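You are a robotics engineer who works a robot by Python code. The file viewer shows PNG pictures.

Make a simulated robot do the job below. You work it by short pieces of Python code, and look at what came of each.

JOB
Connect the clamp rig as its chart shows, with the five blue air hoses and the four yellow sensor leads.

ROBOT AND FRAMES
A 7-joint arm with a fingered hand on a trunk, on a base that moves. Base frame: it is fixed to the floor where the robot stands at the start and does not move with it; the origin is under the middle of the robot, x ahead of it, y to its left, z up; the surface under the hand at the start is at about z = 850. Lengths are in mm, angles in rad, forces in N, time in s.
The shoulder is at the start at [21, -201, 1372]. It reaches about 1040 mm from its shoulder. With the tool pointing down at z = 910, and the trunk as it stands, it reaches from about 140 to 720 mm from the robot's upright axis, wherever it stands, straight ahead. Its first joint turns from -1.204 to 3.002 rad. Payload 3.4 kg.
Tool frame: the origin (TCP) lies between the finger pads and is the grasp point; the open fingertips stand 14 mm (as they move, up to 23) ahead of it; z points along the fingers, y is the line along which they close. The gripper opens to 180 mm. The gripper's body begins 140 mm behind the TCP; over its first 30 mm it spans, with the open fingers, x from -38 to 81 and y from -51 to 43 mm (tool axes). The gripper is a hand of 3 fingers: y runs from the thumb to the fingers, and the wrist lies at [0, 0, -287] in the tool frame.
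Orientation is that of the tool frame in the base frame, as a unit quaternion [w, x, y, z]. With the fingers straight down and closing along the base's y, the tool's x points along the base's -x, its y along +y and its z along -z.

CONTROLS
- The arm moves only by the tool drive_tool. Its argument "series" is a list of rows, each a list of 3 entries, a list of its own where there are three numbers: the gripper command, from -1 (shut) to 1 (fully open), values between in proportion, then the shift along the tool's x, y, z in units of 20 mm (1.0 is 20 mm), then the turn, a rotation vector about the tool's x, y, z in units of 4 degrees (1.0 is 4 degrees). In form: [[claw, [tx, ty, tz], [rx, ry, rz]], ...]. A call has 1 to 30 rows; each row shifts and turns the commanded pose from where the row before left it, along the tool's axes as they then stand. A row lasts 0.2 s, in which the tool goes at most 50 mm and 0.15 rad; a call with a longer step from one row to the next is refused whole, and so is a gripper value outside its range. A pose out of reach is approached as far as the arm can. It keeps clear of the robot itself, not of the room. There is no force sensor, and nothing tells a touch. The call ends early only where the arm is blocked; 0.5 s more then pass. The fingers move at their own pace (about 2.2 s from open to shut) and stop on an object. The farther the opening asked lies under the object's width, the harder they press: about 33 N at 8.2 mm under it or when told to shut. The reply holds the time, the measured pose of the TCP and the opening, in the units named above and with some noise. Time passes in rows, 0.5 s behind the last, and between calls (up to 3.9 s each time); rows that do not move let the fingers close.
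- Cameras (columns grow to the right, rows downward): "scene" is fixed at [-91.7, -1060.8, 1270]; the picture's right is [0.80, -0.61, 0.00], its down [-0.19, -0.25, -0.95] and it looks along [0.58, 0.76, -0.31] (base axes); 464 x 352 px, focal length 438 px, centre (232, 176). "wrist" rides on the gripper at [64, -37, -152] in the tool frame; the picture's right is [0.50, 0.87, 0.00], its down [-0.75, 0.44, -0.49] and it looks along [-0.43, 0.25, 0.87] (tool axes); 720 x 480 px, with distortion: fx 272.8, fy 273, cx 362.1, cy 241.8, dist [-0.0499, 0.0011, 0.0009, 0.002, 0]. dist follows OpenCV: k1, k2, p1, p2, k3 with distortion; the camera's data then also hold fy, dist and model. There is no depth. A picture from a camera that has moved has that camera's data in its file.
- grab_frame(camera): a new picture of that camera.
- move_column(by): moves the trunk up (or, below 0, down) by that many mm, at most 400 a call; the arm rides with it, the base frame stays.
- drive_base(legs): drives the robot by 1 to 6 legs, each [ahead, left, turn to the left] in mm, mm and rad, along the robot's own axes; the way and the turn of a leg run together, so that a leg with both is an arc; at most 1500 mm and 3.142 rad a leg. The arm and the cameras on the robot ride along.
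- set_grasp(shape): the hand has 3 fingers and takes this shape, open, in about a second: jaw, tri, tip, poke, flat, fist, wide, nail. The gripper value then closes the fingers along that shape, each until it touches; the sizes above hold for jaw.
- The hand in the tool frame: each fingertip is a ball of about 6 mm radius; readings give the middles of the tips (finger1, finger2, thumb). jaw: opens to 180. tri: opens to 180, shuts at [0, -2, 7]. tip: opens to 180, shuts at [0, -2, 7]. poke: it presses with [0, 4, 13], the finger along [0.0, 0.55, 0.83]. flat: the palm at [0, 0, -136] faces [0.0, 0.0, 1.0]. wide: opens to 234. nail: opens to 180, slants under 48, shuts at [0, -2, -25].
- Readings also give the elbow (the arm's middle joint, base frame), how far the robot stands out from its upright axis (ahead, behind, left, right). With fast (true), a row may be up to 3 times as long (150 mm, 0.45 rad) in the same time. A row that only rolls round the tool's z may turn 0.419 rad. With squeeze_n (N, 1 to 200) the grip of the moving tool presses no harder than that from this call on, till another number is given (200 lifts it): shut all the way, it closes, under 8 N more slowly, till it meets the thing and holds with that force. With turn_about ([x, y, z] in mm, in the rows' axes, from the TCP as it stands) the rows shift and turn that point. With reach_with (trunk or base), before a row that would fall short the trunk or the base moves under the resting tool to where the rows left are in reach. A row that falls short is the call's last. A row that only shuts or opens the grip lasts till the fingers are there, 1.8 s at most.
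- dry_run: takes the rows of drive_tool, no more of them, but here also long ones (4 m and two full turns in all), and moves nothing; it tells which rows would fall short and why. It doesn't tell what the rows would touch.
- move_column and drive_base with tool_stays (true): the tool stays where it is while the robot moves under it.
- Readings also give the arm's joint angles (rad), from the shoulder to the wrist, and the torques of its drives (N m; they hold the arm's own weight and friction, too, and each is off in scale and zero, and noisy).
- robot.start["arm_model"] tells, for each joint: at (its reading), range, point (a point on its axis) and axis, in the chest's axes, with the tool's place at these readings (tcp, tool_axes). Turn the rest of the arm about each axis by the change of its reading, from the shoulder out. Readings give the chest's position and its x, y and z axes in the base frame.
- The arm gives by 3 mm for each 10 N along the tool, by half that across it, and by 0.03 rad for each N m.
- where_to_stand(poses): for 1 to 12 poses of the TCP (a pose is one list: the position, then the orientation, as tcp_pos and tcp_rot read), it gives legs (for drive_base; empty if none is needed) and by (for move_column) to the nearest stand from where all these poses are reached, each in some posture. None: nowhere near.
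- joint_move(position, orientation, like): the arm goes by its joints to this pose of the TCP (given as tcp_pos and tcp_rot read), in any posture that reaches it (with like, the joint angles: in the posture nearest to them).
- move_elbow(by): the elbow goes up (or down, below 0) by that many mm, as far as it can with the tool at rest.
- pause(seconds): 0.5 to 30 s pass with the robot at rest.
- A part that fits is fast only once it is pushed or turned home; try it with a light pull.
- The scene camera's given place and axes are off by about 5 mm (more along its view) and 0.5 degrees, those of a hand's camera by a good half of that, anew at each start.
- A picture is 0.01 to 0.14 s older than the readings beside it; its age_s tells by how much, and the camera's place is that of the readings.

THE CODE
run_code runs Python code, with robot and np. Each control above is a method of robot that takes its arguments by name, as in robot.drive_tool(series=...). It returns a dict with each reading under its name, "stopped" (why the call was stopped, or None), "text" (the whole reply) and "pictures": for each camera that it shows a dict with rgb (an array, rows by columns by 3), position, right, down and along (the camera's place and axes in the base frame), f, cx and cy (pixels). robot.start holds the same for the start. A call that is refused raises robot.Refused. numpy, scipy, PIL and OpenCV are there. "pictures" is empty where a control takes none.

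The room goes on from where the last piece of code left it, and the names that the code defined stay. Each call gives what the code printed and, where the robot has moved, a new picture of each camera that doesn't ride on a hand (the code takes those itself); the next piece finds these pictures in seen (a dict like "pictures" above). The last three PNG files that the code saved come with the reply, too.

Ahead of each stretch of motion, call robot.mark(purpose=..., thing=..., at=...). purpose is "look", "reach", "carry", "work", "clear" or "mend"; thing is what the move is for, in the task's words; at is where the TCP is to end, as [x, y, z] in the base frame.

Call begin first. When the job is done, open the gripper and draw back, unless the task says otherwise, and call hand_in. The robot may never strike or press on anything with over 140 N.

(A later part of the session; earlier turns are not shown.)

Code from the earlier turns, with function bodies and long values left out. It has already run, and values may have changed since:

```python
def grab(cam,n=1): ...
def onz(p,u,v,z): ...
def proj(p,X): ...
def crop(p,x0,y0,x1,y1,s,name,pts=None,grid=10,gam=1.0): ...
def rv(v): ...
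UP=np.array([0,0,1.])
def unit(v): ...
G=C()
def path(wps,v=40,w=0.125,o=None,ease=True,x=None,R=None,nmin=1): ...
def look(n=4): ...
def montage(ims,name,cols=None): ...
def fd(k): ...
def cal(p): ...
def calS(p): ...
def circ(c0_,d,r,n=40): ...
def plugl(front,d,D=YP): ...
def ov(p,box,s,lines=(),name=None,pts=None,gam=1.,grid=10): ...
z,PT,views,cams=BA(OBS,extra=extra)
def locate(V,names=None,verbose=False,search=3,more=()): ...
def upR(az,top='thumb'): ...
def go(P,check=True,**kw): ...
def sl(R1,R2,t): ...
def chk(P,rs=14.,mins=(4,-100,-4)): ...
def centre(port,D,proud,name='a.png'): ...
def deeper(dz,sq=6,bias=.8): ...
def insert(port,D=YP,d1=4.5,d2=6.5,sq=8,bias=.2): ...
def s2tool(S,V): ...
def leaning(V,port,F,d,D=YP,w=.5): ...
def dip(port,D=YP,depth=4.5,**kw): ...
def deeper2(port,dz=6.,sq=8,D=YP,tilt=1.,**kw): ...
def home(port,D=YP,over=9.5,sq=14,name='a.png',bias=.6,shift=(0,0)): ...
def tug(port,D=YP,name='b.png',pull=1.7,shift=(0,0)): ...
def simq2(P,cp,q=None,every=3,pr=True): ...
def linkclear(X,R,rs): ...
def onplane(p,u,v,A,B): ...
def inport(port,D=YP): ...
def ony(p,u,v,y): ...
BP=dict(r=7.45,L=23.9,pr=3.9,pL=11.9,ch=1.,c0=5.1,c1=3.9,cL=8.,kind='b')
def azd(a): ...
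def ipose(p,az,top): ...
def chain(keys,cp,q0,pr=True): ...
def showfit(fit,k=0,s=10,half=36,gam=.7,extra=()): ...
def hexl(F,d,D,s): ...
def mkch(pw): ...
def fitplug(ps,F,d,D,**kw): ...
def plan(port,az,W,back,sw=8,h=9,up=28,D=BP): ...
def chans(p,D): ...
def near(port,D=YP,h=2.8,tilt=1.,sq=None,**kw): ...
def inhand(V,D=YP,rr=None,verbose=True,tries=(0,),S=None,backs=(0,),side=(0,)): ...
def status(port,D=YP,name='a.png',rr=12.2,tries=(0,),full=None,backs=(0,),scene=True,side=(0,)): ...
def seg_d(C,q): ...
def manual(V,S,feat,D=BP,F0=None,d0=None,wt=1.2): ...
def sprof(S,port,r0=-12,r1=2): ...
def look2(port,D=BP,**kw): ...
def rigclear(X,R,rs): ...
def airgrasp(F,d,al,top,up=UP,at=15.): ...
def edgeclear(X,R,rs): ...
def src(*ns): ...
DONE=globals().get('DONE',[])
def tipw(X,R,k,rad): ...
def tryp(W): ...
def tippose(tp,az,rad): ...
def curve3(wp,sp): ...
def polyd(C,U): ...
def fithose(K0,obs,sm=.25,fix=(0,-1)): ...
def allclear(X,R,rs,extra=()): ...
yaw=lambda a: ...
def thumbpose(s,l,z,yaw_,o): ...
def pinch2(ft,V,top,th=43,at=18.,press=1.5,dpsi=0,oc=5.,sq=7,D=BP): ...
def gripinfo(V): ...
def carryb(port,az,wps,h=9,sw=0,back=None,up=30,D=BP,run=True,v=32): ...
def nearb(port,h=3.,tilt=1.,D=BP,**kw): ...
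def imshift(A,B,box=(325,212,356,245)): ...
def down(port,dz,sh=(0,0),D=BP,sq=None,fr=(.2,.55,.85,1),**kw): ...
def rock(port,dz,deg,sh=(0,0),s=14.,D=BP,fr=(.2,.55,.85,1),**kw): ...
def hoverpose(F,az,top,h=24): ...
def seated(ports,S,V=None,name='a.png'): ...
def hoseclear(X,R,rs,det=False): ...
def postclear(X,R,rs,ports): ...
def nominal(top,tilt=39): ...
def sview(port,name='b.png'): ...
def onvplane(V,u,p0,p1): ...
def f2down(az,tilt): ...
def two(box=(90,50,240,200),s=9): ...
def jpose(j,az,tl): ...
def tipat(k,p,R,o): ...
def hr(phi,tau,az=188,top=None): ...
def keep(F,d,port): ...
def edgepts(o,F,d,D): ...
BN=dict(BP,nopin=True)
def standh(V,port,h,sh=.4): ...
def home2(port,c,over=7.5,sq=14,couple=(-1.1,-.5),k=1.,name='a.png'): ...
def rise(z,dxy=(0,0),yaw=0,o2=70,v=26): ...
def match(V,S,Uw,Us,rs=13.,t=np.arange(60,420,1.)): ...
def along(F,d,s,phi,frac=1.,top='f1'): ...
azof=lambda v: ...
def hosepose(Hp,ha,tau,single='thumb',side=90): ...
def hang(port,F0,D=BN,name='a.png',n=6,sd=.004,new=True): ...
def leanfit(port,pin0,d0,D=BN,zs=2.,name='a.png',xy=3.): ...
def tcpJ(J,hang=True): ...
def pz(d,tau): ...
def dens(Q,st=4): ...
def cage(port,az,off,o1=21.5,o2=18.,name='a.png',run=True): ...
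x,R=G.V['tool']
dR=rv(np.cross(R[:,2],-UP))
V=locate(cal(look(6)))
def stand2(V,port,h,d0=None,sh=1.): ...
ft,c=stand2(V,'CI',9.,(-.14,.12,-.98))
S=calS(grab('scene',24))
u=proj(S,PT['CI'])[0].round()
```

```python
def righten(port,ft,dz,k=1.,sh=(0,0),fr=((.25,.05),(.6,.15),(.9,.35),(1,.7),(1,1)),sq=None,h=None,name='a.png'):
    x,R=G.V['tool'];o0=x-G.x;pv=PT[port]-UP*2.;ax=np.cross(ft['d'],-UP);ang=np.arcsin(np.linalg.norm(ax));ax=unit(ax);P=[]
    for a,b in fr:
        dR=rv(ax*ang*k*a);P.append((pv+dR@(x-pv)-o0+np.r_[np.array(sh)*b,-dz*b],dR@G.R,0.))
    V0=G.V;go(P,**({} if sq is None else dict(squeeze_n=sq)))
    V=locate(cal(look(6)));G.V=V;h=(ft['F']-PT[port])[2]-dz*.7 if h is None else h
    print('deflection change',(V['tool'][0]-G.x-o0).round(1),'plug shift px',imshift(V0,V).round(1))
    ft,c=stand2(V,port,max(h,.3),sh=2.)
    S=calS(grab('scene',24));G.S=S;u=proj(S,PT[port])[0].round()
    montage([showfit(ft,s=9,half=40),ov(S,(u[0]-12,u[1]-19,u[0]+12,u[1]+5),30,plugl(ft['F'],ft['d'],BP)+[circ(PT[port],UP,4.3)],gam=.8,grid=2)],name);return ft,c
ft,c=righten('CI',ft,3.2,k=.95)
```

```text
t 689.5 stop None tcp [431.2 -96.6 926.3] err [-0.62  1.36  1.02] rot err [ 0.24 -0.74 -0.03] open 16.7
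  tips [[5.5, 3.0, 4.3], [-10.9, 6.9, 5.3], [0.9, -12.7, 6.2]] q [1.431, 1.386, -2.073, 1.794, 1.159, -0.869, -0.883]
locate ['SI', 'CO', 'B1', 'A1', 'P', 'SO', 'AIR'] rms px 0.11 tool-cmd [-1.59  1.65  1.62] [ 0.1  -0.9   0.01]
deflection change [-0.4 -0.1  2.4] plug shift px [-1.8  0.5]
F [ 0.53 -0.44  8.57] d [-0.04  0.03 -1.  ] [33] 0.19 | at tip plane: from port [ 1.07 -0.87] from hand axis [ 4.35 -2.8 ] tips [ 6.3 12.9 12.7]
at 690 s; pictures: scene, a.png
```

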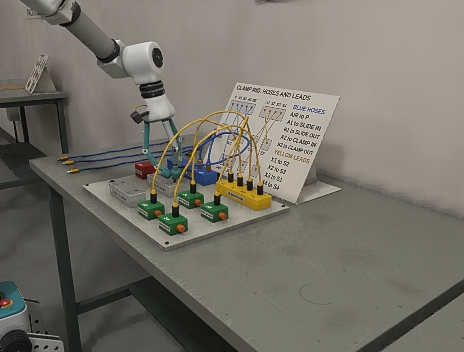

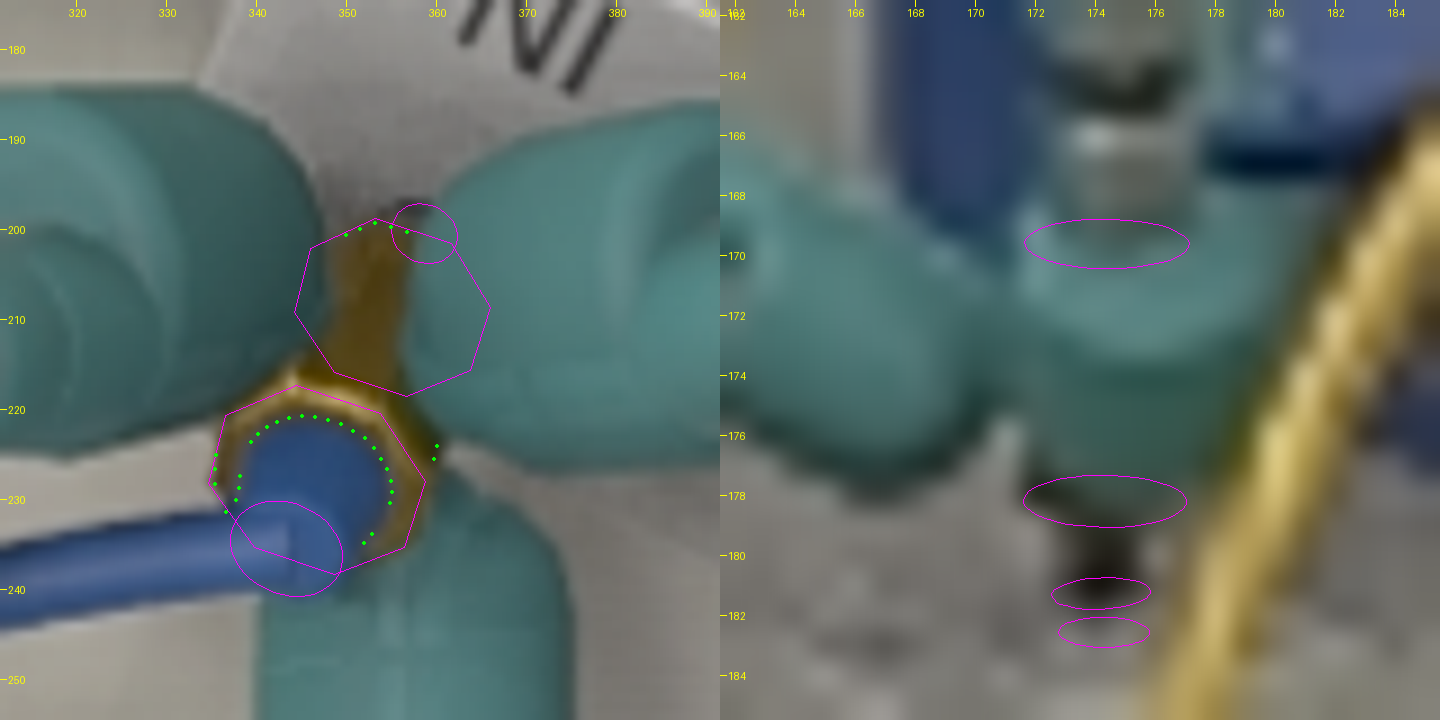

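```python
ft,c=righten('CI',ft,0.,k=1.3,fr=((.3,0),(.65,0),(.9,0),(1,1)),h=7)
```

```text
t 690.7 stop None tcp [428.6 -95.5 926.1] err [-1.67  1.23  1.2 ] rot err [ 0.3  -0.75 -0.16] open 16.5
  tips [[4.9, 3.7, 4.5], [-10.6, 5.6, 5.7], [0.9, -12.7, 6.2]] q [1.405, 1.41, -2.082, 1.845, 1.021, -0.84, -0.775]
locate ['SI', 'CO', 'B1', 'A1', 'P', 'SO', 'AIR'] rms px 0.14 tool-cmd [-2.03  2.28  1.09] [ 0.22 -0.94 -0.06]
deflection change [-0.4  0.6 -0.5] plug shift px [-0.2  0. ]
F [-0.11  0.27  8.01] d [ 0.02 -0.02 -1.  ] [32] 0.13 | at tip plane: from port [-0.34  0.54] from hand axis [ 4.59 -2.99] tips [ 6.1 12.  12.7]
at 691 s; pictures: scene, a.png
```

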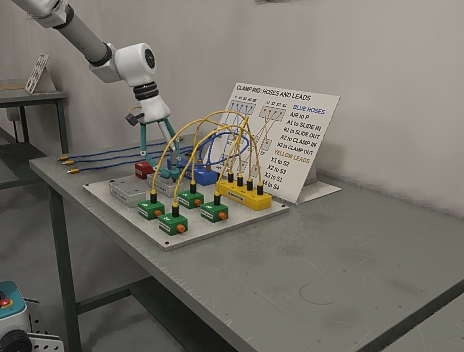

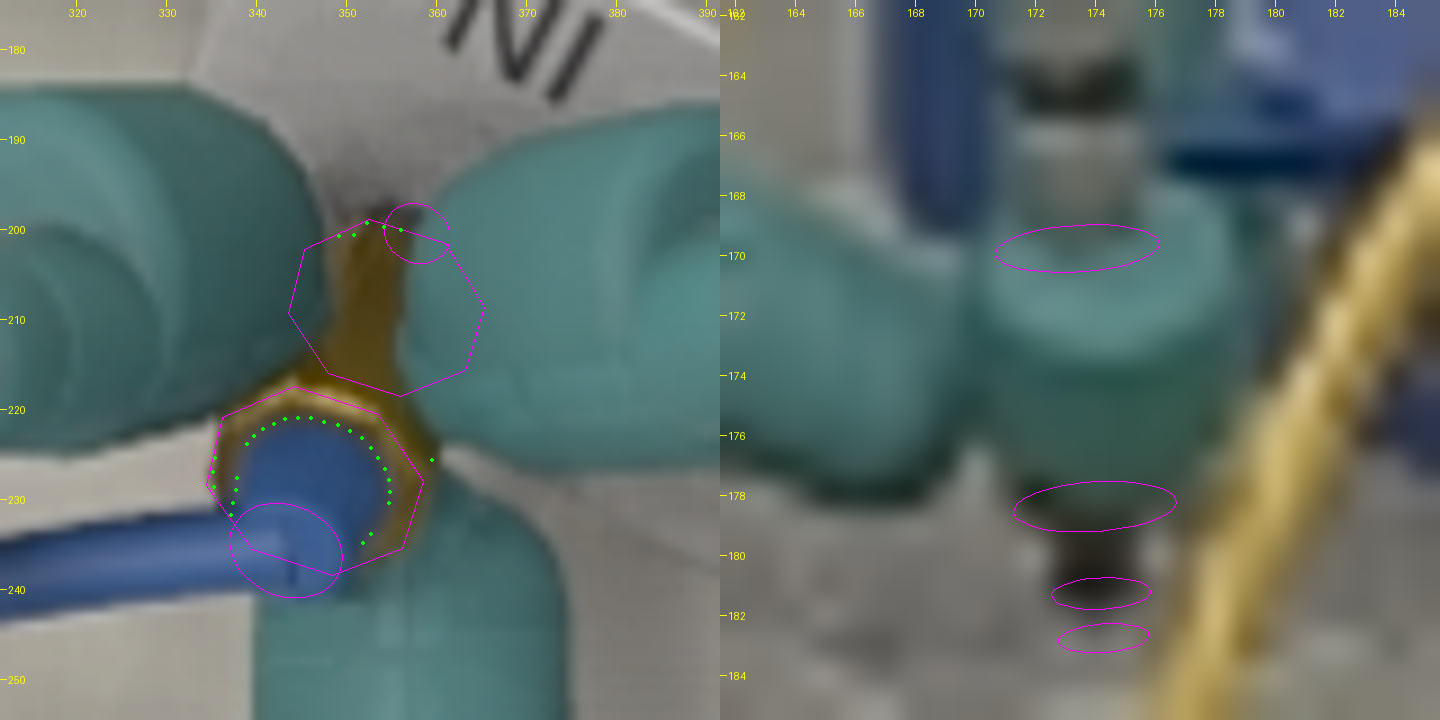

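```python
ft,c=righten('CI',ft,3.,k=.4,fr=((.3,.2),(.65,.5),(.9,.8),(1,1)),h=6,sq=15)
```

```text
t 691.6 stop None tcp [429.1 -95.4 924.9] err [-1.36  1.56  2.93] rot err [ 0.07 -0.99  0.08] open 16.8
  tips [[4.2, 2.5, 3.6], [-10.6, 5.6, 5.7], [0.9, -12.7, 6.2]] q [1.403, 1.407, -2.082, 1.836, 1.035, -0.838, -0.787]
locate ['CO', 'B1', 'A1', 'P', 'SO', 'AIR'] rms px 0.12 tool-cmd [-1.71  2.14  2.95] [ 0.1  -1.04  0.01]
deflection change [ 0.3 -0.1  1.9] plug shift px [-1.5  1. ]
F [ 0.19 -0.07  7.83] d [-0.01  0.01 -1.  ] [31] 0.18 | at tip plane: from port [ 0.36 -0.17] from hand axis [ 4.81 -3.36] tips [ 4.9 12.  12.7]
at 692 s; pictures: scene, a.png
```

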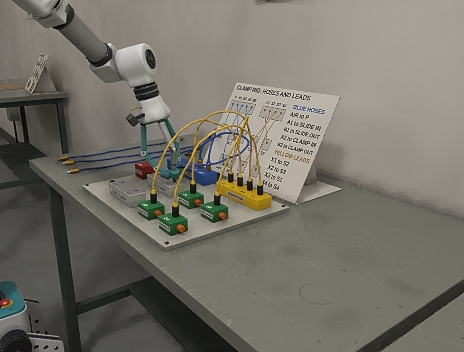

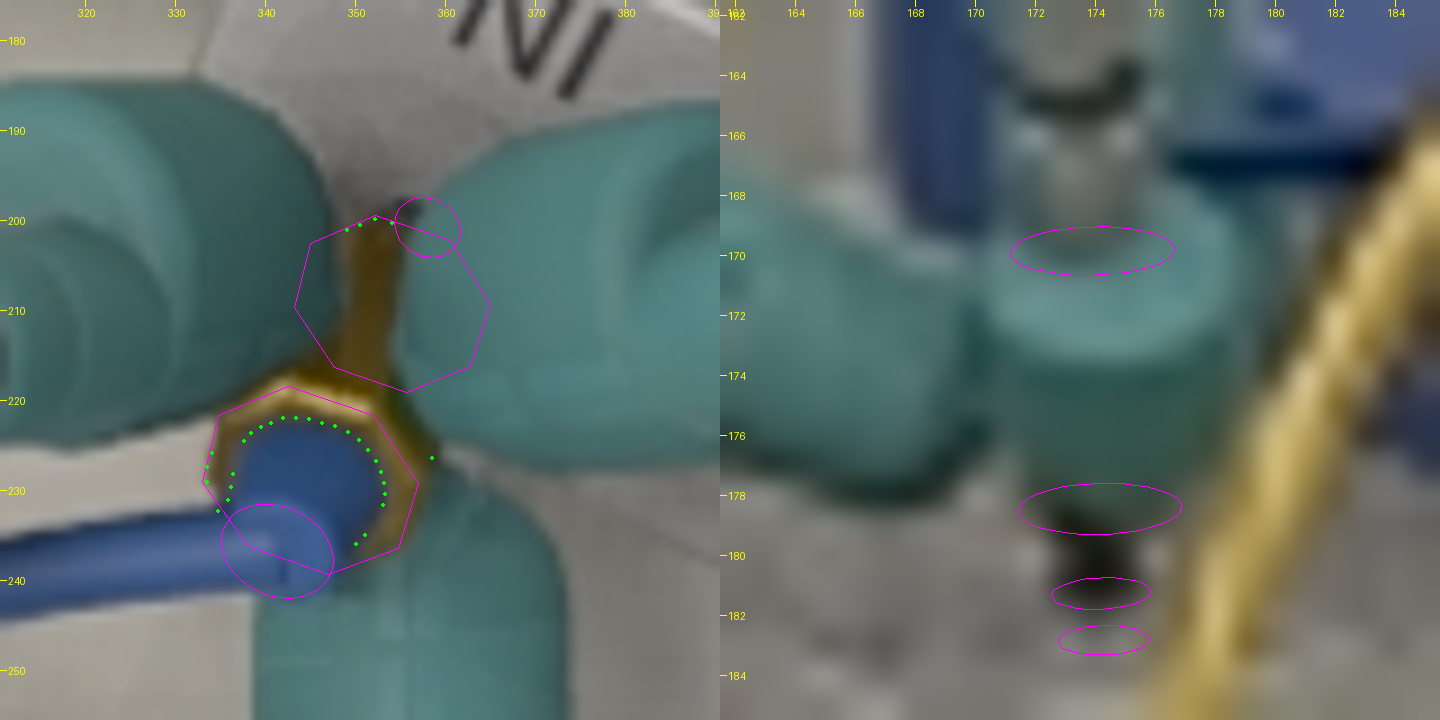

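```python
V=G.V;J=ft['F']-ft['d']*31.7
for u in[(325,236.5),(313,238.5)]:
    q=onz(V,*u,J[2]-1);print(q-J,azof(q-J))
S=calS(grab('scene',16));crop(S,150,110,260,200,9,'b.png',grid=10,gam=.8);crop(V,180,150,460,400,4,'a.png',grid=20,gam=.8)
print(azof(G.R@fd('f1')),G.x-PT['CI'],V['tool'][0]-PT['CI'])
```

```text
[ 6.35 -8.65 -1.  ] -53.70530976186703
[ 12.18 -14.68  -1.  ] -50.31216853721493
145.9472828258823 [-4.19  1.94 24.98] [-5.91  4.08 27.93]
at 692 s; pictures: b.png, a.png
```

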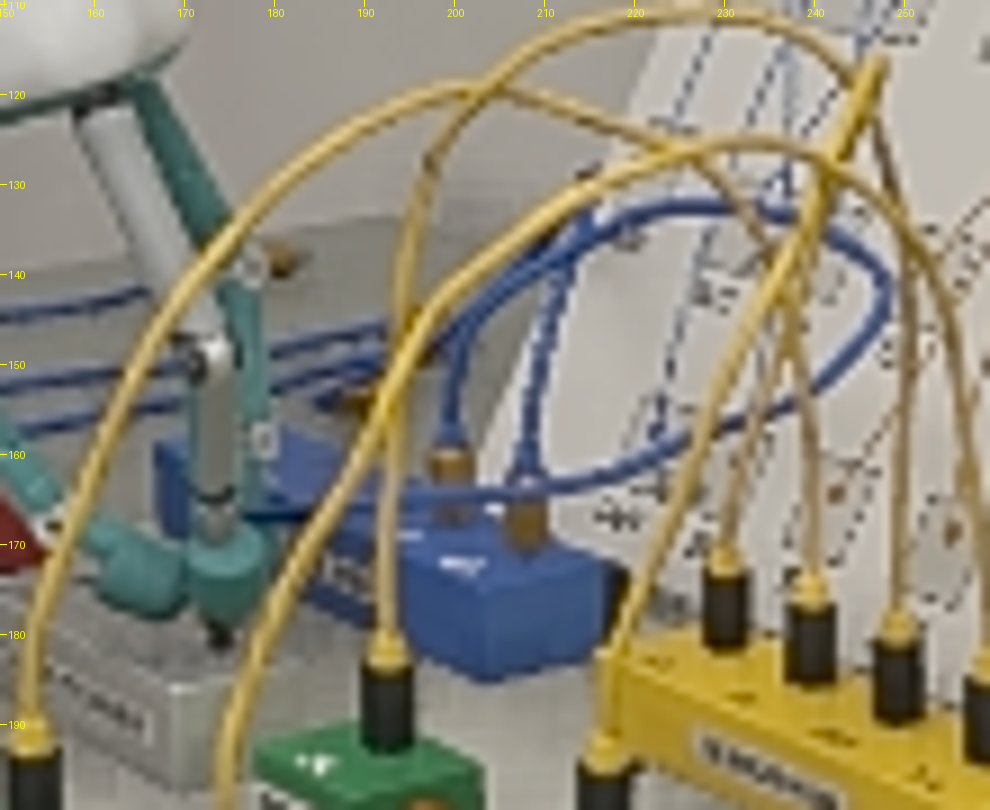

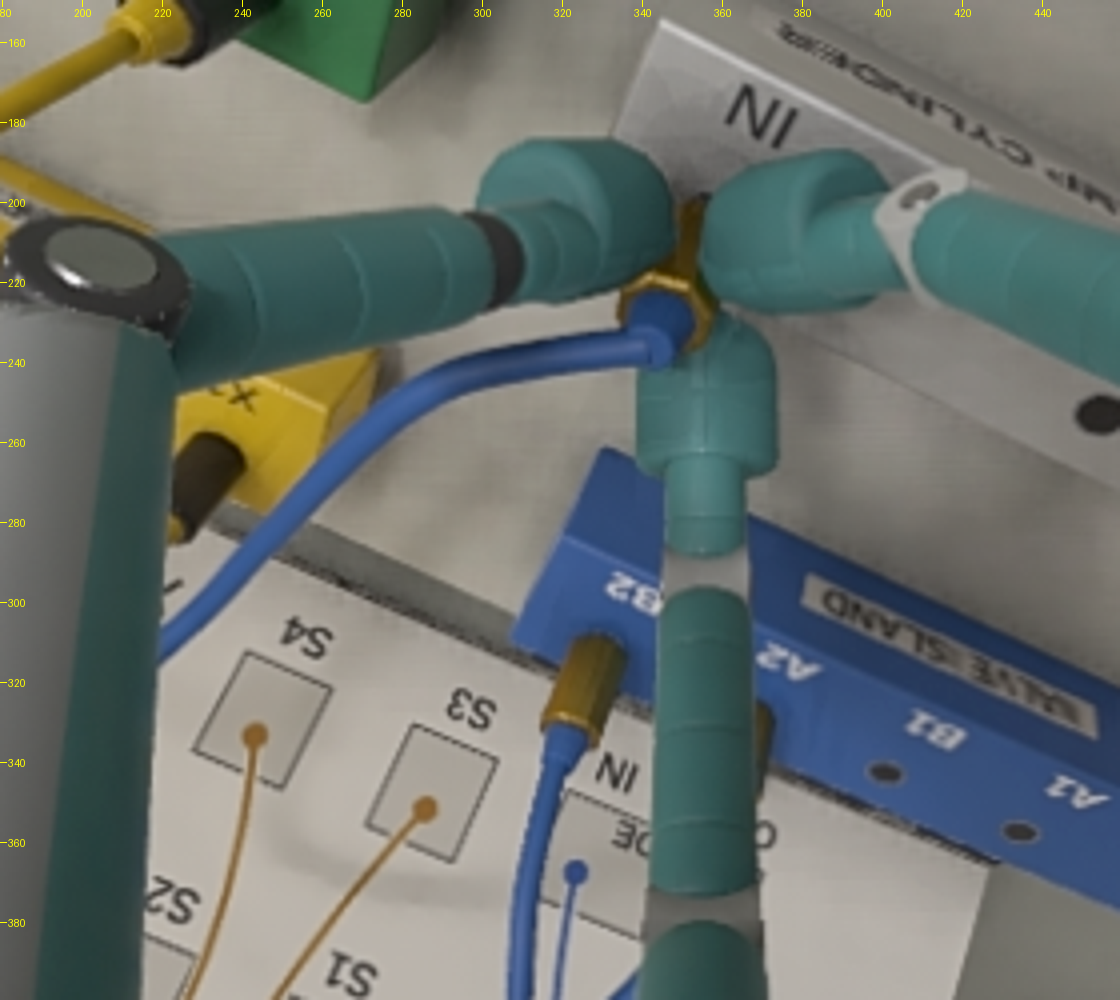

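```python
off=np.array([-1.5,1.6,-.6]);Ru=rv(np.radians([-.1,.65,0]))@upR(157,'f1');R0=G.R.copy()
c0=G.x+R0@[0,0,7]+UP*3.2;c1=PT['CI']+[1,-1,7.5+17]-off
P=[(G.x+UP*1.5,R0,24.)]
for a,b in((.55,.35),(.9,.75),(1,1)):
    R_=sl(R0,Ru,b);P.append((c0+(c1-c0)*a-R_@[0,0,7],R_,24.))
go(P)
V=locate(cal(look(6)));G.V=V
ft,c=stand2(V,'CI',8.,(-.14,.12,-.98))
S=calS(grab('scene',24));u=proj(S,PT['CI'])[0].round()
montage([showfit(ft,s=9,half=40),ov(S,(u[0]-12,u[1]-19,u[0]+12,u[1]+5),30,plugl(ft['F'],ft['d'],BP)+[circ(PT['CI'],UP,4.3)],gam=.8,grid=2)],'a.png')
```

```text
t 693.0 stop None tcp [ 437.1 -100.9  926.7] err [-0.14  0.59 -2.39] rot err [ 0.22 -0.76 -0.23] open 21.1
  tips [[8.8, 5.0, 3.8], [-13.4, 6.8, 7.3], [0.4, -15.6, 6.2]] q [1.464, 1.276, -2.032, 1.59, 1.515, -1.007, -1.344]
locate ['SI', 'CO', 'A1', 'P', 'SO'] rms px 0.06 tool-cmd [-1.37  1.26 -0.56] [ 0.05 -0.86 -0.24]
F [ 0.93 -0.9   7.69] d [-0.11  0.1  -0.99] [41] 0.17 | at tip plane: from port [ 2.84 -2.59] from hand axis [ 1.6  -1.26] tips [10.1 15.  15.6]
at 693 s; pictures: scene, a.png
```

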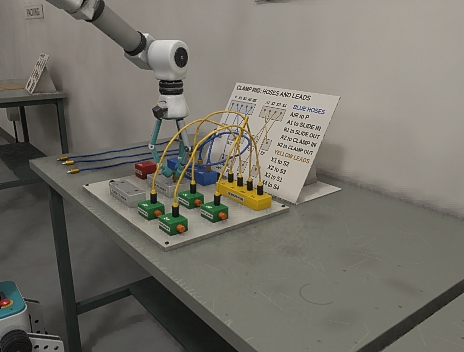

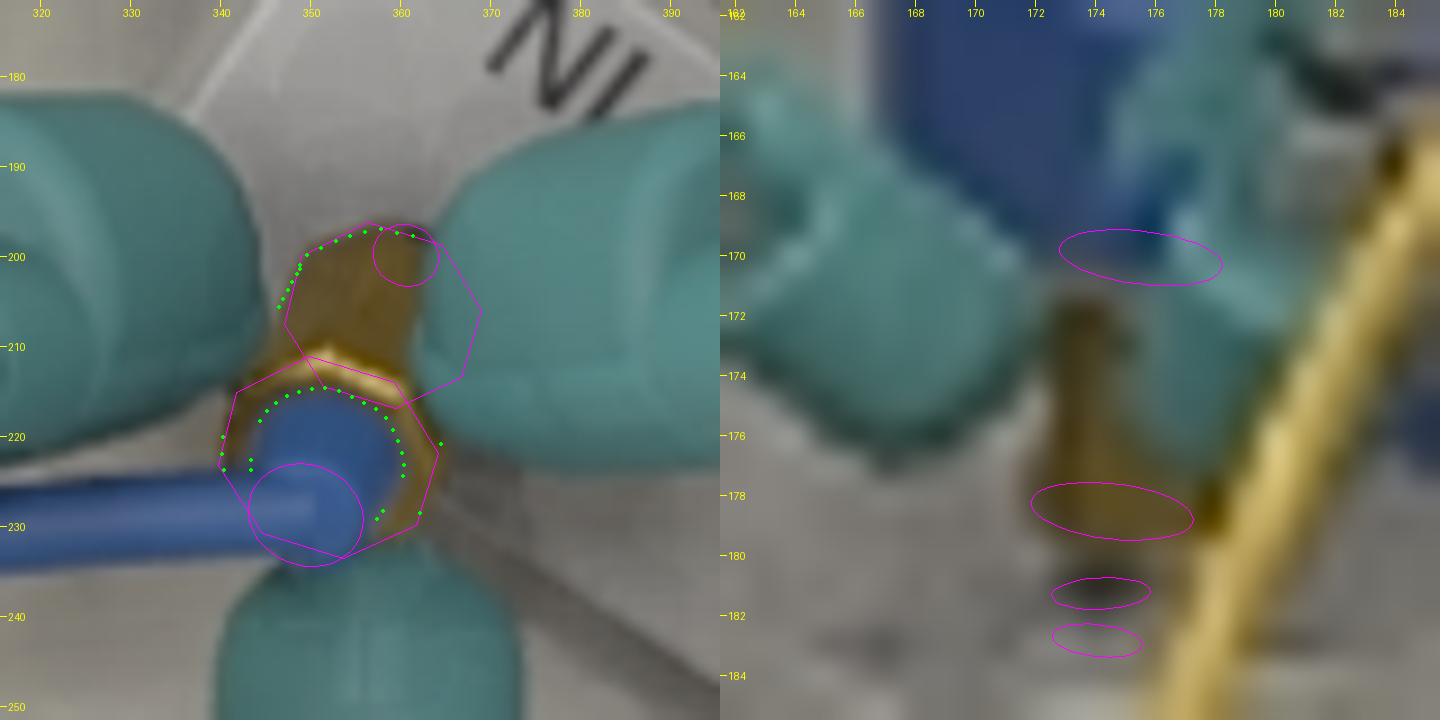

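```python
r=robot.pause(seconds=.5);print(r['fingertips'],r['text'][:400])
for x,R,o,rr in G.log[-60:]:
    t=np.array(rr['fingertips']);print(o,rr.get('opening'),np.linalg.norm(t[:,:2],axis=1).round(1),t[:,2])
```

```text
[[8.0, 5.3, 4.3], [-13.4, 6.8, 7.3], [0.4, -15.6, 6.2]] time_s: 693.6
tcp_pos: [437.3, -100.9, 926.8]
tcp_rot: [0.001, -0.059, 0.998, 0.0]
opening: 20.7
shape: jaw
fingertips: [[8.0, 5.3, 4.3], [-13.4, 6.8, 7.3], [0.4, -15.6, 6.2]]
joint angles: [1.464, 1.276, -2.033, 1.59, 1.513, -1.007, -1.342]
joint torques: [14.22, 1.58, 8.32, -0.52, -0.97, 0.26, -0.08]
elbow: [117.7, -99.4, 1411.0]
trunk travel left (down, up): [-545.0, -3.0]
robot x, y, heading: 
5.0 17.2 [ 9.  13.8 11.4] [5.1 7.1 6.1]
5.0 16.5 [ 9.3 13.9 13.2] [5.2 7.4 6.8]
5.0 15.7 [ 6.5 12.1 13.3] [4.1 6.8 5.7]
5.0 14.9 [ 7.3 12.1 13.3] [5.4 6.8 5.7]
5.0 14.9 [ 7.3 12.1 13.3] [5.4 6.8 5.7]
5.0 15.3 [ 5.8 12.1 13.3] [4.6 6.8 5.7]
5.0 15.0 [ 5.8 11.9 11.6] [4.6 5.9 6.7]
5.0 15.0 [ 4.2 13.  13.1] [4.4 5.8 5.9]
5.0 14.4 [ 4.2 11.9 13.1] [4.4 7.2 5.9]
31 30.5 [21.7 21.4 21.5] [6.8 7.  7.6]
0.0 12.3 [ 9.8 13.1  7.7] [5.4 6.3 4.4]
0.0 12.2 [ 9.9 14.1  7. ] [6.2 6.9 5.3]
26.0 26.1 [20.  18.9 19.8] [7.  7.3 7.9]
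0.0 13.5 [10.6  9.9 10.9] [5.4 5.6 6.2]
0.0 13.5 [10.6 10.9 10.9] [5.4 6.8 6.2]
60.0 59.2 [35.4 35.5 36. ] [7.3 8.1 7.9]
31.0 31.6 [22.1 21.4 22.9] [7.5 6.9 7. ]
5.0 18.5 [10.1 13.7 12.1] [6.  5.5 6.2]
5.0 15.1 [ 7.3 13.7 12. ] [5.6 7.3 6.8]
5.0 15.0 [ 7.3 13.7 12. ] [5.6 7.3 6.8]
5.0 15.1 [ 7.3 13.9 12. ] [5.6 6.  6.8]
5.0 12.9 [ 4.  13.  11.8] [3.9 7.4 7.2]
5.0 9.1 [2.3 8.9 9. ] [3.2 5.1 7. ]
28 27.3 [20.7 20.3 21.3] [8.3 8.5 7. ]
24.0 23.7 [18.  18.1 19.6] [7.5 8.1 7.5]
0.0 1.0 [ 8.3 10.2  9.7] [7.9 9.3 7.9]
0.0 1.1 [7.3 5.9 8.8] [7.4 6.  8.2]
0.0 1.1 [7.3 5.9 8.8] [7.4 6.  8.2]
0.0 1.1 [7.3 5.9 8.8] [7.4 6.  8.2]
0.0 1.1 [7.3 5.9 8.8] [7.4 6.  8.2]
0.0 1.1 [7.3 5.9 8.8] [7.4 6.  8.2]
0.0 1.1 [7.3 5.9 8.8] [7.4 6.  8.2]
0.0 1.1 [7.3 5.9 8.8] [7.4 6.  8.2]
0.0 1.1 [7.3 5.9 8.8] [7.4 6.  8.2]
0.0 1.1 [7.3 5.9 8.8] [7.4 6.  8.2]
0.0 1.1 [7.3 5.9 8.8] [7.4 6.  8.2]
0.0 1.1 [7.3 5.9 8.8] [7.4 6.  8.2]
0.0 1.1 [7.3 5.9 8.8] [7.4 6.  8.2]
0.0 1.1 [7.3 5.9 8.8] [7.4 6.  8.2]
0.0 1.1 [7.3 5.9 8.8] [7.4 6.  8.2]
0.0 1.1 [7.3 5.9 8.8] [7.4 6.  8.2]
0.0 1.1 [7.3 5.9 8.8] [7.4 6.  8.2]
0.0 1.0 [7.3 5.9 8.8] [7.4 6.  8.2]
22.0 22.3 [17.2 17.9 18.4] [7.5 6.6 6.3]
26.0 25.8 [20.1 20.3 20.3] [7.5 7.7 7.5]
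0.0 0.0 [ 5.2 10.7  5.6] [8.7 8.2 8.7]
0.0 0.0 [3.  6.3 4.2] [6.9 6.8 8.2]
24.0 24.8 [18.1 17.1 18.1] [6.9 6.1 6.8]
5.0 15.3 [10.4 15.2 12.9] [6.8 6.7 7. ]
5.0 13.0 [ 7.  13.8 12.1] [5.1 7.  6.2]
5.0 12.9 [ 7.  13.8 12.1] [5.1 7.  6.2]
5.0 12.9 [ 7.  13.8 12.1] [5.1 7.  6.2]
5.0 13.6 [ 7.  13.8 12.1] [5.1 7.  6.2]
5.0 12.5 [ 5.8 12.7 10.8] [4.6 6.3 6.7]
18.0 18.4 [11.9 13.7 14.4] [6.2 7.5 7. ]
0.0 17.4 [ 8.1 12.9 12.7] [4.1 5.3 6.2]
0.0 16.7 [ 6.3 12.9 12.7] [4.3 5.3 6.2]
0.0 16.5 [ 6.1 12.  12.7] [4.5 5.7 6.2]
0.0 16.8 [ 4.9 12.  12.7] [3.6 5.7 6.2]
24.0 21.1 [10.1 15.  15.6] [3.8 7.3 6.2]
at 694 s; pictures: scene
```

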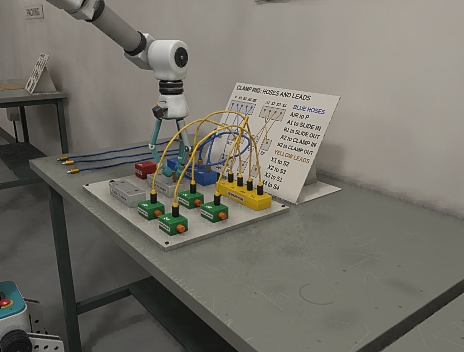

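```python
go([(G.x,G.R,31.)])
V=locate(cal(look(6)));G.V=V
ft,c=stand2(V,'CI',7.5,(-.11,.1,-.98))
S=calS(grab('scene',24));u=proj(S,PT['CI'])[0].round()
montage([showfit(ft,s=9,half=40),ov(S,(u[0]-12,u[1]-19,u[0]+12,u[1]+5),30,plugl(ft['F'],ft['d'],BP)+[circ(PT['CI'],UP,4.3)],gam=.8,grid=2)],'a.png')
```

```text
t 694.7 stop None tcp [ 437.4 -101.   927.7] err [ 0.16  0.49 -1.39] rot err [ 0.11 -0.76 -0.23] open 32.4
  tips [[18.7, 10.9, 7.4], [-17.8, 11.0, 6.4], [0.4, -21.9, 6.2]] q [1.464, 1.276, -2.032, 1.59, 1.513, -1.007, -1.342]
locate ['SI', 'CO', 'B1', 'A1', 'P', 'SO'] rms px 0.07 tool-cmd [-0.83  0.9  -0.51] [-0.01 -0.89 -0.28]
F [ 0.94 -0.66  7.35] d [-0.11  0.07 -0.99] [72] 0.25 | at tip plane: from port [ 2.9  -1.85] from hand axis [ 1.12 -0.16] tips [21.6 20.9 21.9]
at 695 s; pictures: scene, a.png
```

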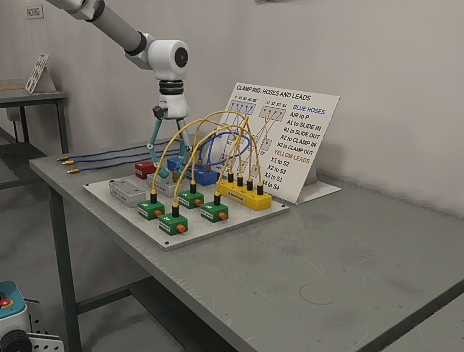

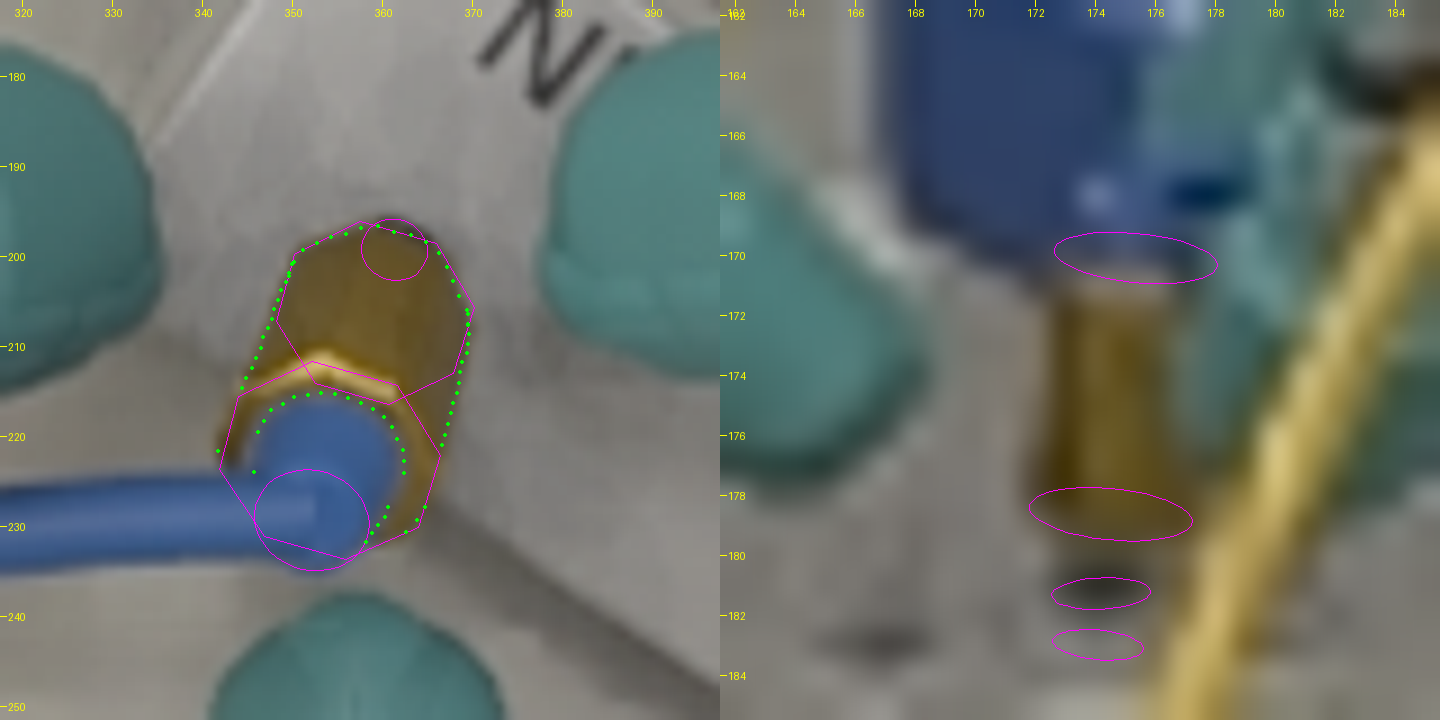

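```python
G.proud=7.1
V=home2('CI',c)
```

```text
t 697.5 stop None tcp [435.4 -99.9 919.2] err [1.04 0.4  4.71] rot err [ 0.23 -0.88  0.45] open 15.0
  tips [[7.1, 6.8, 5.1], [-10.9, 6.2, 6.8], [0.1, -10.5, 6.3]] q [1.522, 1.257, -2.122, 1.578, 1.546, -0.974, -1.358]
locate ['SI', 'CO', 'A1', 'P', 'SO'] rms px 0.06 tool-cmd [0.38 1.48 4.85] [ 0.15 -0.98  0.21]
tcp-port [ 0.08  0.09 22.35] hand sank 9.2 (was proud 7.1), force about 18 N | fit [ 0.06 -0.09  1.42] [-0.02  0.01 -1.  ]
[[  7.1   6.8   5.1]
 [-10.9   6.2   6.8]
 [  0.1 -10.5   6.3]] [ 9.8 12.5 10.5]
at 698 s; pictures: scene, a.png
```

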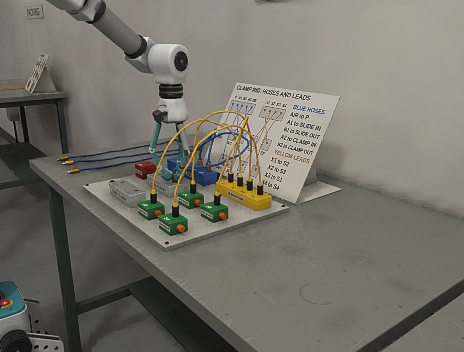

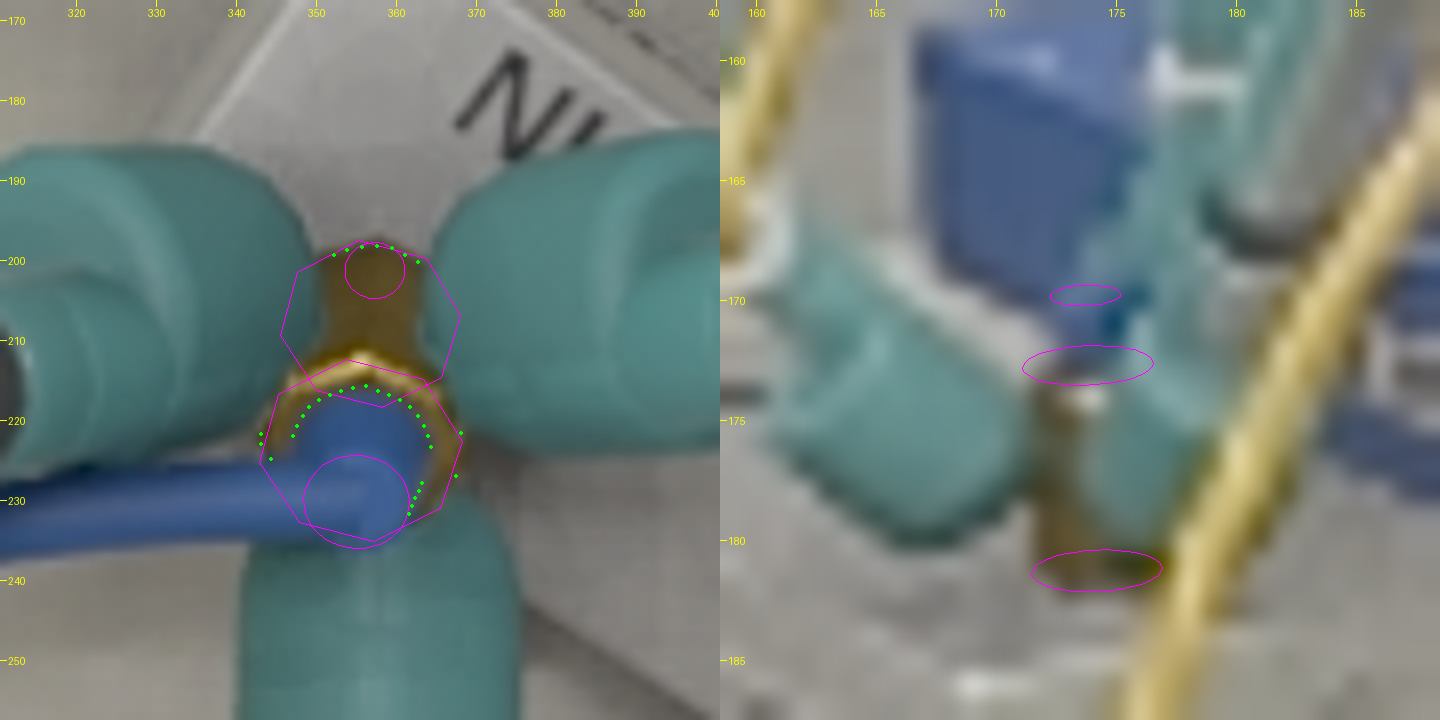

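```python
tug('CI',BN,pull=2,shift=(1.2,1.2))
```

```text
t 698.3 stop None tcp [435.6 -98.2 919. ] err [ 0.04  0.9  -4.22] rot err [ 0.21 -0.65  0.22] open 14.1
  tips [[7.8, 5.5, 5.8], [-10.9, 6.2, 6.8], [0.0, -12.4, 5.5]] q [1.525, 1.26, -2.119, 1.587, 1.543, -0.983, -1.353]
locate ['SI', 'CO', 'A1', 'P', 'SO'] rms px 0.09 tool-cmd [-0.98  0.86 -2.93] [ 0.19 -0.76  0.24]
tcp-port [-0.08  0.67 23.3 ] hand sank 8.3 (was proud 7.1), force about -8 N | fit [ 0.07 -0.21  1.41] [-0.02  0.   -1.  ]
rose by 1.0 under the pull
at 698 s; pictures: scene, b.png
```

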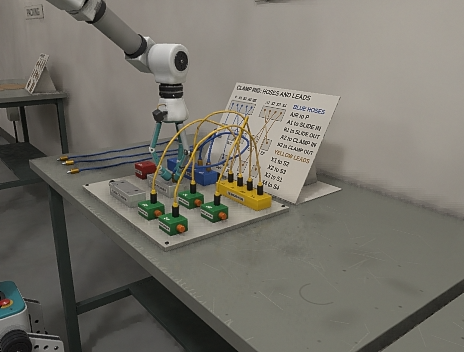

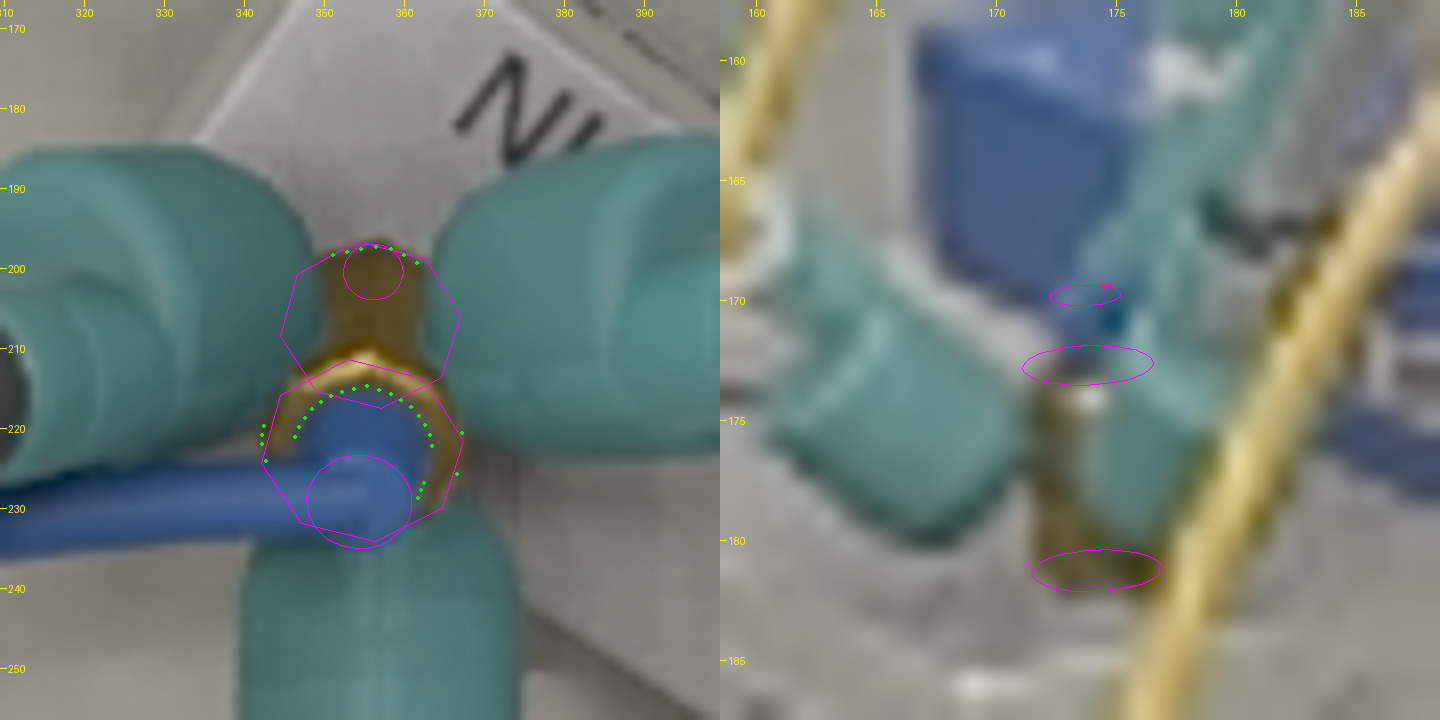

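```python
DONE.append('CI')
robot.mark(purpose='clear',thing='first blue air hose',at=[430,-75,1040])
def rise(z,dxy=(0,0),yaw=0,o2=60,v=26,o1=29.):
    X0=G.x+np.array([0,0,-1.5]);P=[(X0,G.R,o1)];Rz=lambda a:rv(UP*np.radians(a))@G.R;d=np.r_[dxy,0]
    h=z-X0[2];P+=path([(X0+UP*40,Rz(yaw*.45)),(X0+UP*h*.65+d*.35,Rz(yaw*.8)),(X0+UP*h+d,Rz(yaw))],v=v,w=.12,o=[o1,(o1+o2)/2,o2],x=X0)
    return [(a,b,max(c,o1)) for a,b,c in P]
P=rise(1040,(-5,24),-35,o2=29)
go(P,squeeze_n=4)
V,S=two((130,70,270,210),8)
```

```text
t 701.2 stop None tcp [ 428.4  -75.8 1038.7] err [-2.16 -0.7  -1.3 ] rot err [ 0.21 -0.67 -0.02] open 29.9
  tips [[17.5, 9.9, 6.5], [-17.6, 9.9, 7.0], [-0.3, -20.1, 6.3]] q [1.689, 1.405, -1.972, 1.808, 1.527, -1.286, -0.674]
at 701 s; pictures: scene, a.png, b.png
```

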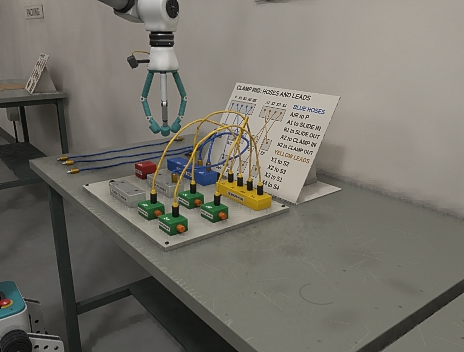

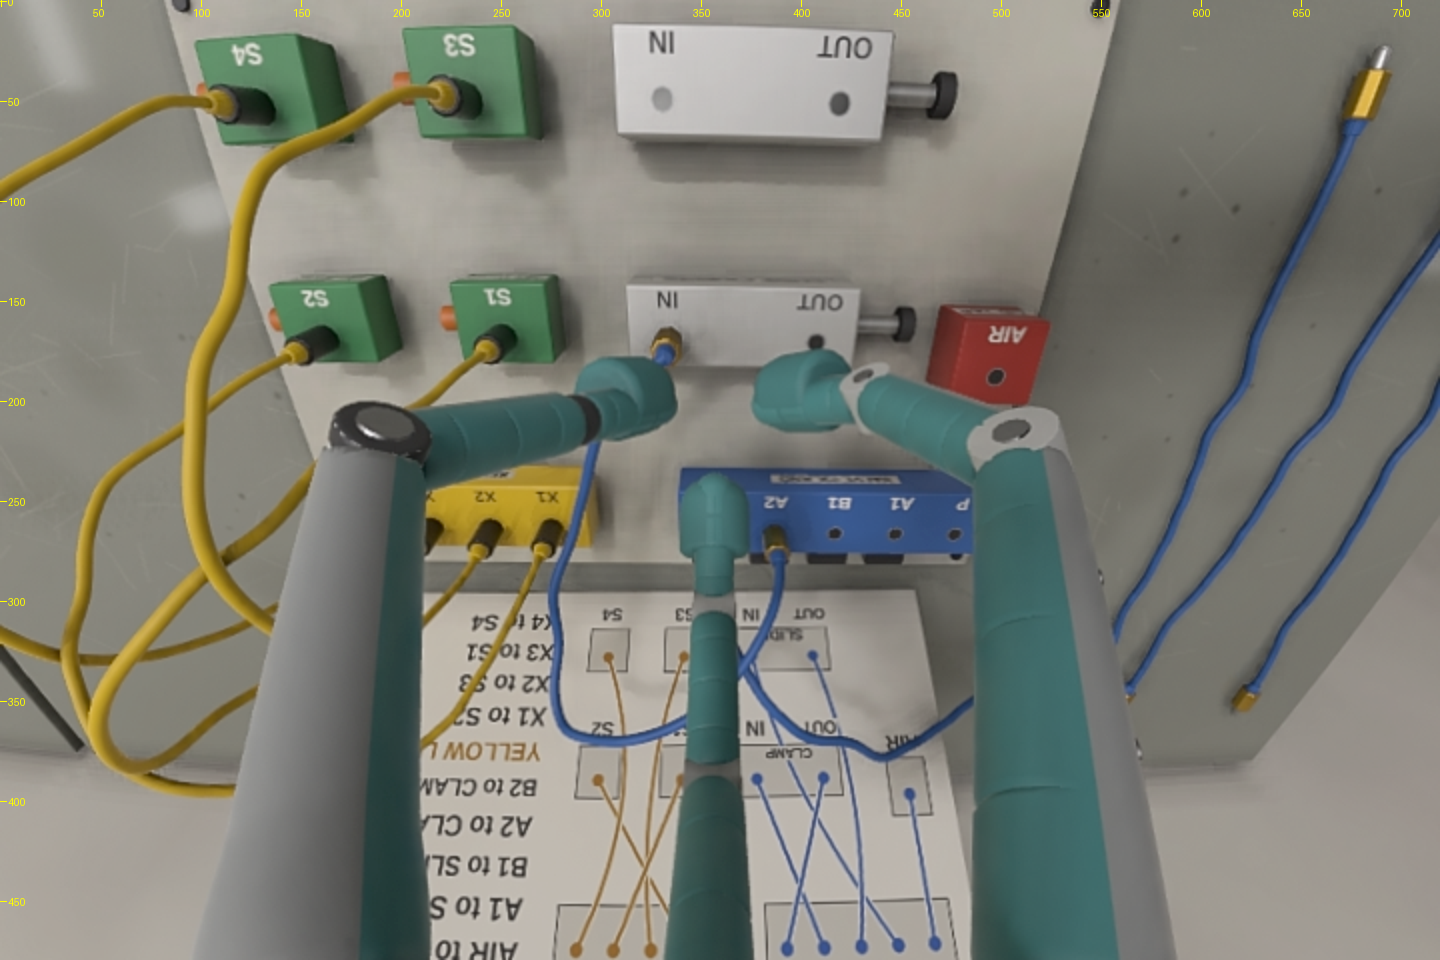

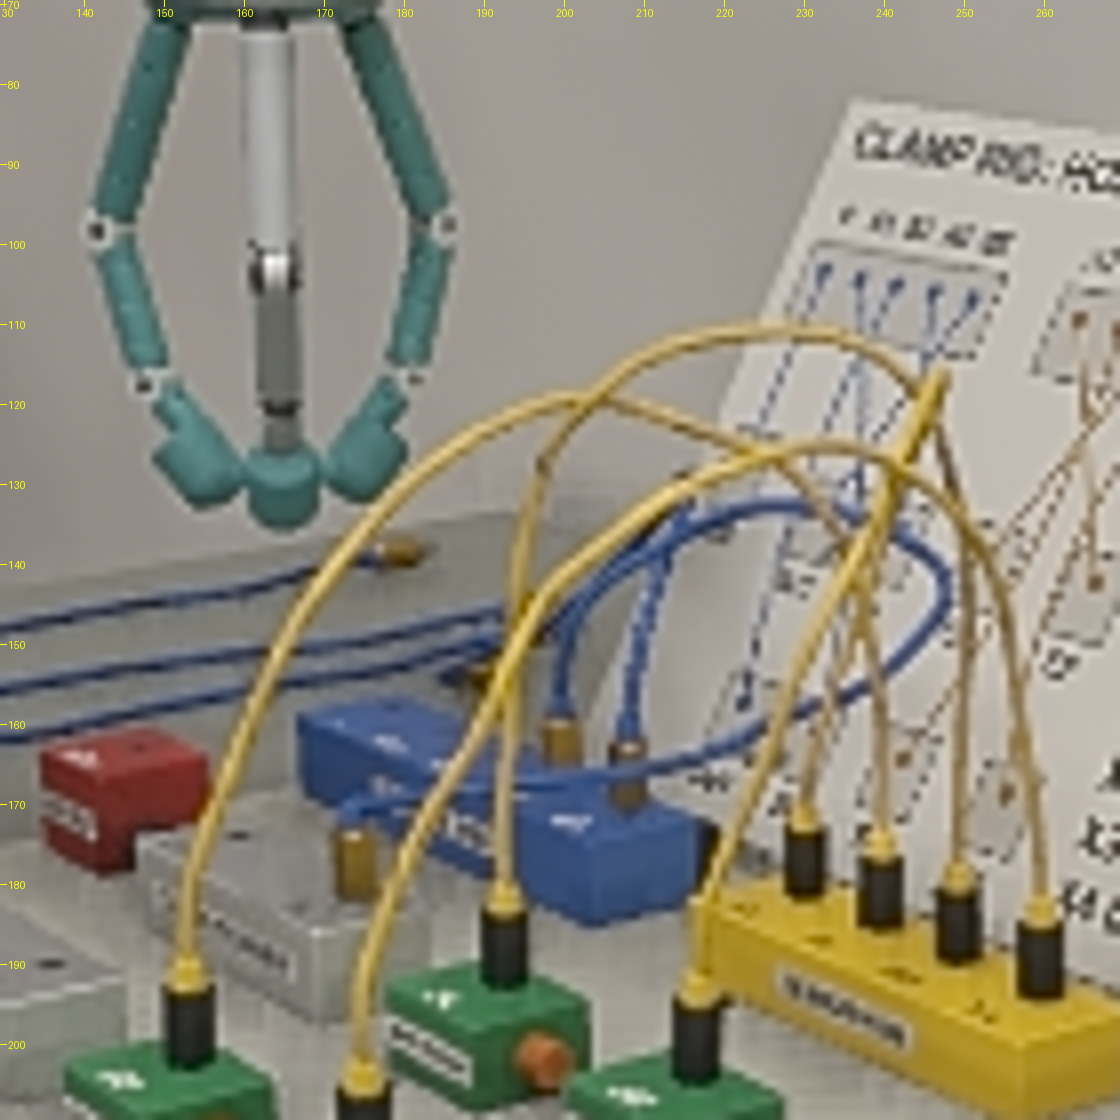

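```python
V=locate(V);G.V=V
Us=[(173,170.5),(180,169),(190,167.5),(200,167),(212,165.5),(222,162.5),(230,158.5),(238,155),(244,149),(247.5,143.5),(245,138.5),(238,134.5),(229,132.5),(220,134),(212,138.5),(204,144),(200,151),(199.5,158)]
match(V,S,[(297,225),(290,255),(281,280),(277,305),(277,340),(280,360),(292,369),(310,371),(330,366),(342,360),(372,333),(384,315),(389,295),(389,280)],Us,rs=20.)
print()
Us2=[(208,161),(209,150),(211,140),(214,134),(215,129),(212,129),(205,138),(198,145),(192,150),(186,154)]
match(V,S,[(370,325),(380,345),(398,364),(412,370),(425,372),(442,379),(460,370),(485,351)],Us2,rs=20.)
crop(S,180,115,230,170,20,'a.png',grid=5,gam=.8)
```

```text
locate ['SI', 'CO', 'B1', 'A1', 'P', 'SO', 'AIR'] rms px 0.14 tool-cmd [-2.76  1.13  0.62] [ 0.14 -0.66  0.06]
(297, 225) [([483.0, -134.0, 936.0], 111.4)]
(290, 255) [([494.0, -134.0, 976.0], 86.6), ([520.0, -145.0, 936.0], 131.9)]
(281, 280) [([508.0, -139.0, 997.0], 85.9), ([550.0, -157.0, 943.0], 150.8)]
(277, 305) [([527.0, -142.0, 1008.0], 93.2), ([579.0, -162.0, 952.0], 166.9)]
(277, 340) [([562.0, -144.0, 1017.0], 112.6), ([618.0, -162.0, 970.0], 183.3)]
(280, 360) [([598.0, -147.0, 1012.0], 143.4), ([632.0, -157.0, 987.0], 184.2)]
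(292, 369) [([638.0, -142.0, 994.0], 181.1)]
(310, 371) [([643.0, -122.0, 992.0], 180.1), ([653.0, -123.0, 985.0], 191.7)]
(330, 366) [([618.0, -97.0, 1003.0], 148.2), ([677.0, -102.0, 961.0], 218.7)]
(342, 360) [([611.0, -84.0, 1001.0], 141.1), ([681.0, -87.0, 948.0], 227.6)]
(372, 333) [([589.0, -52.0, 982.0], 131.4)]
(384, 315) [([575.0, -39.0, 969.0], 132.0), ([645.0, -27.0, 897.0], 232.5)]
(389, 295) [([562.0, -33.0, 950.0], 137.0), ([612.0, -22.0, 891.0], 214.1)]
(389, 280) [([559.0, -31.0, 927.0], 150.4), ([584.0, -25.0, 893.0], 191.8)]

(370, 325) [([566.0, -56.0, 992.0], 107.6), ([582.0, -55.0, 977.0], 129.4)]
(380, 345) [([586.0, -45.0, 1001.0], 121.2), ([600.0, -43.0, 989.0], 138.9)]
(398, 364) [([616.0, -23.0, 1001.0], 152.7), ([618.0, -23.0, 999.0], 155.6)]
(412, 370) [([632.0, -5.0, 997.0], 174.7)]
(425, 372) [([644.0, 13.0, 991.0], 193.2)]
(442, 379) [([664.0, 39.0, 987.0], 222.5)]
(460, 370) [([663.0, 65.0, 975.0], 240.2)]
(485, 351) []
at 701 s; pictures: a.png
```

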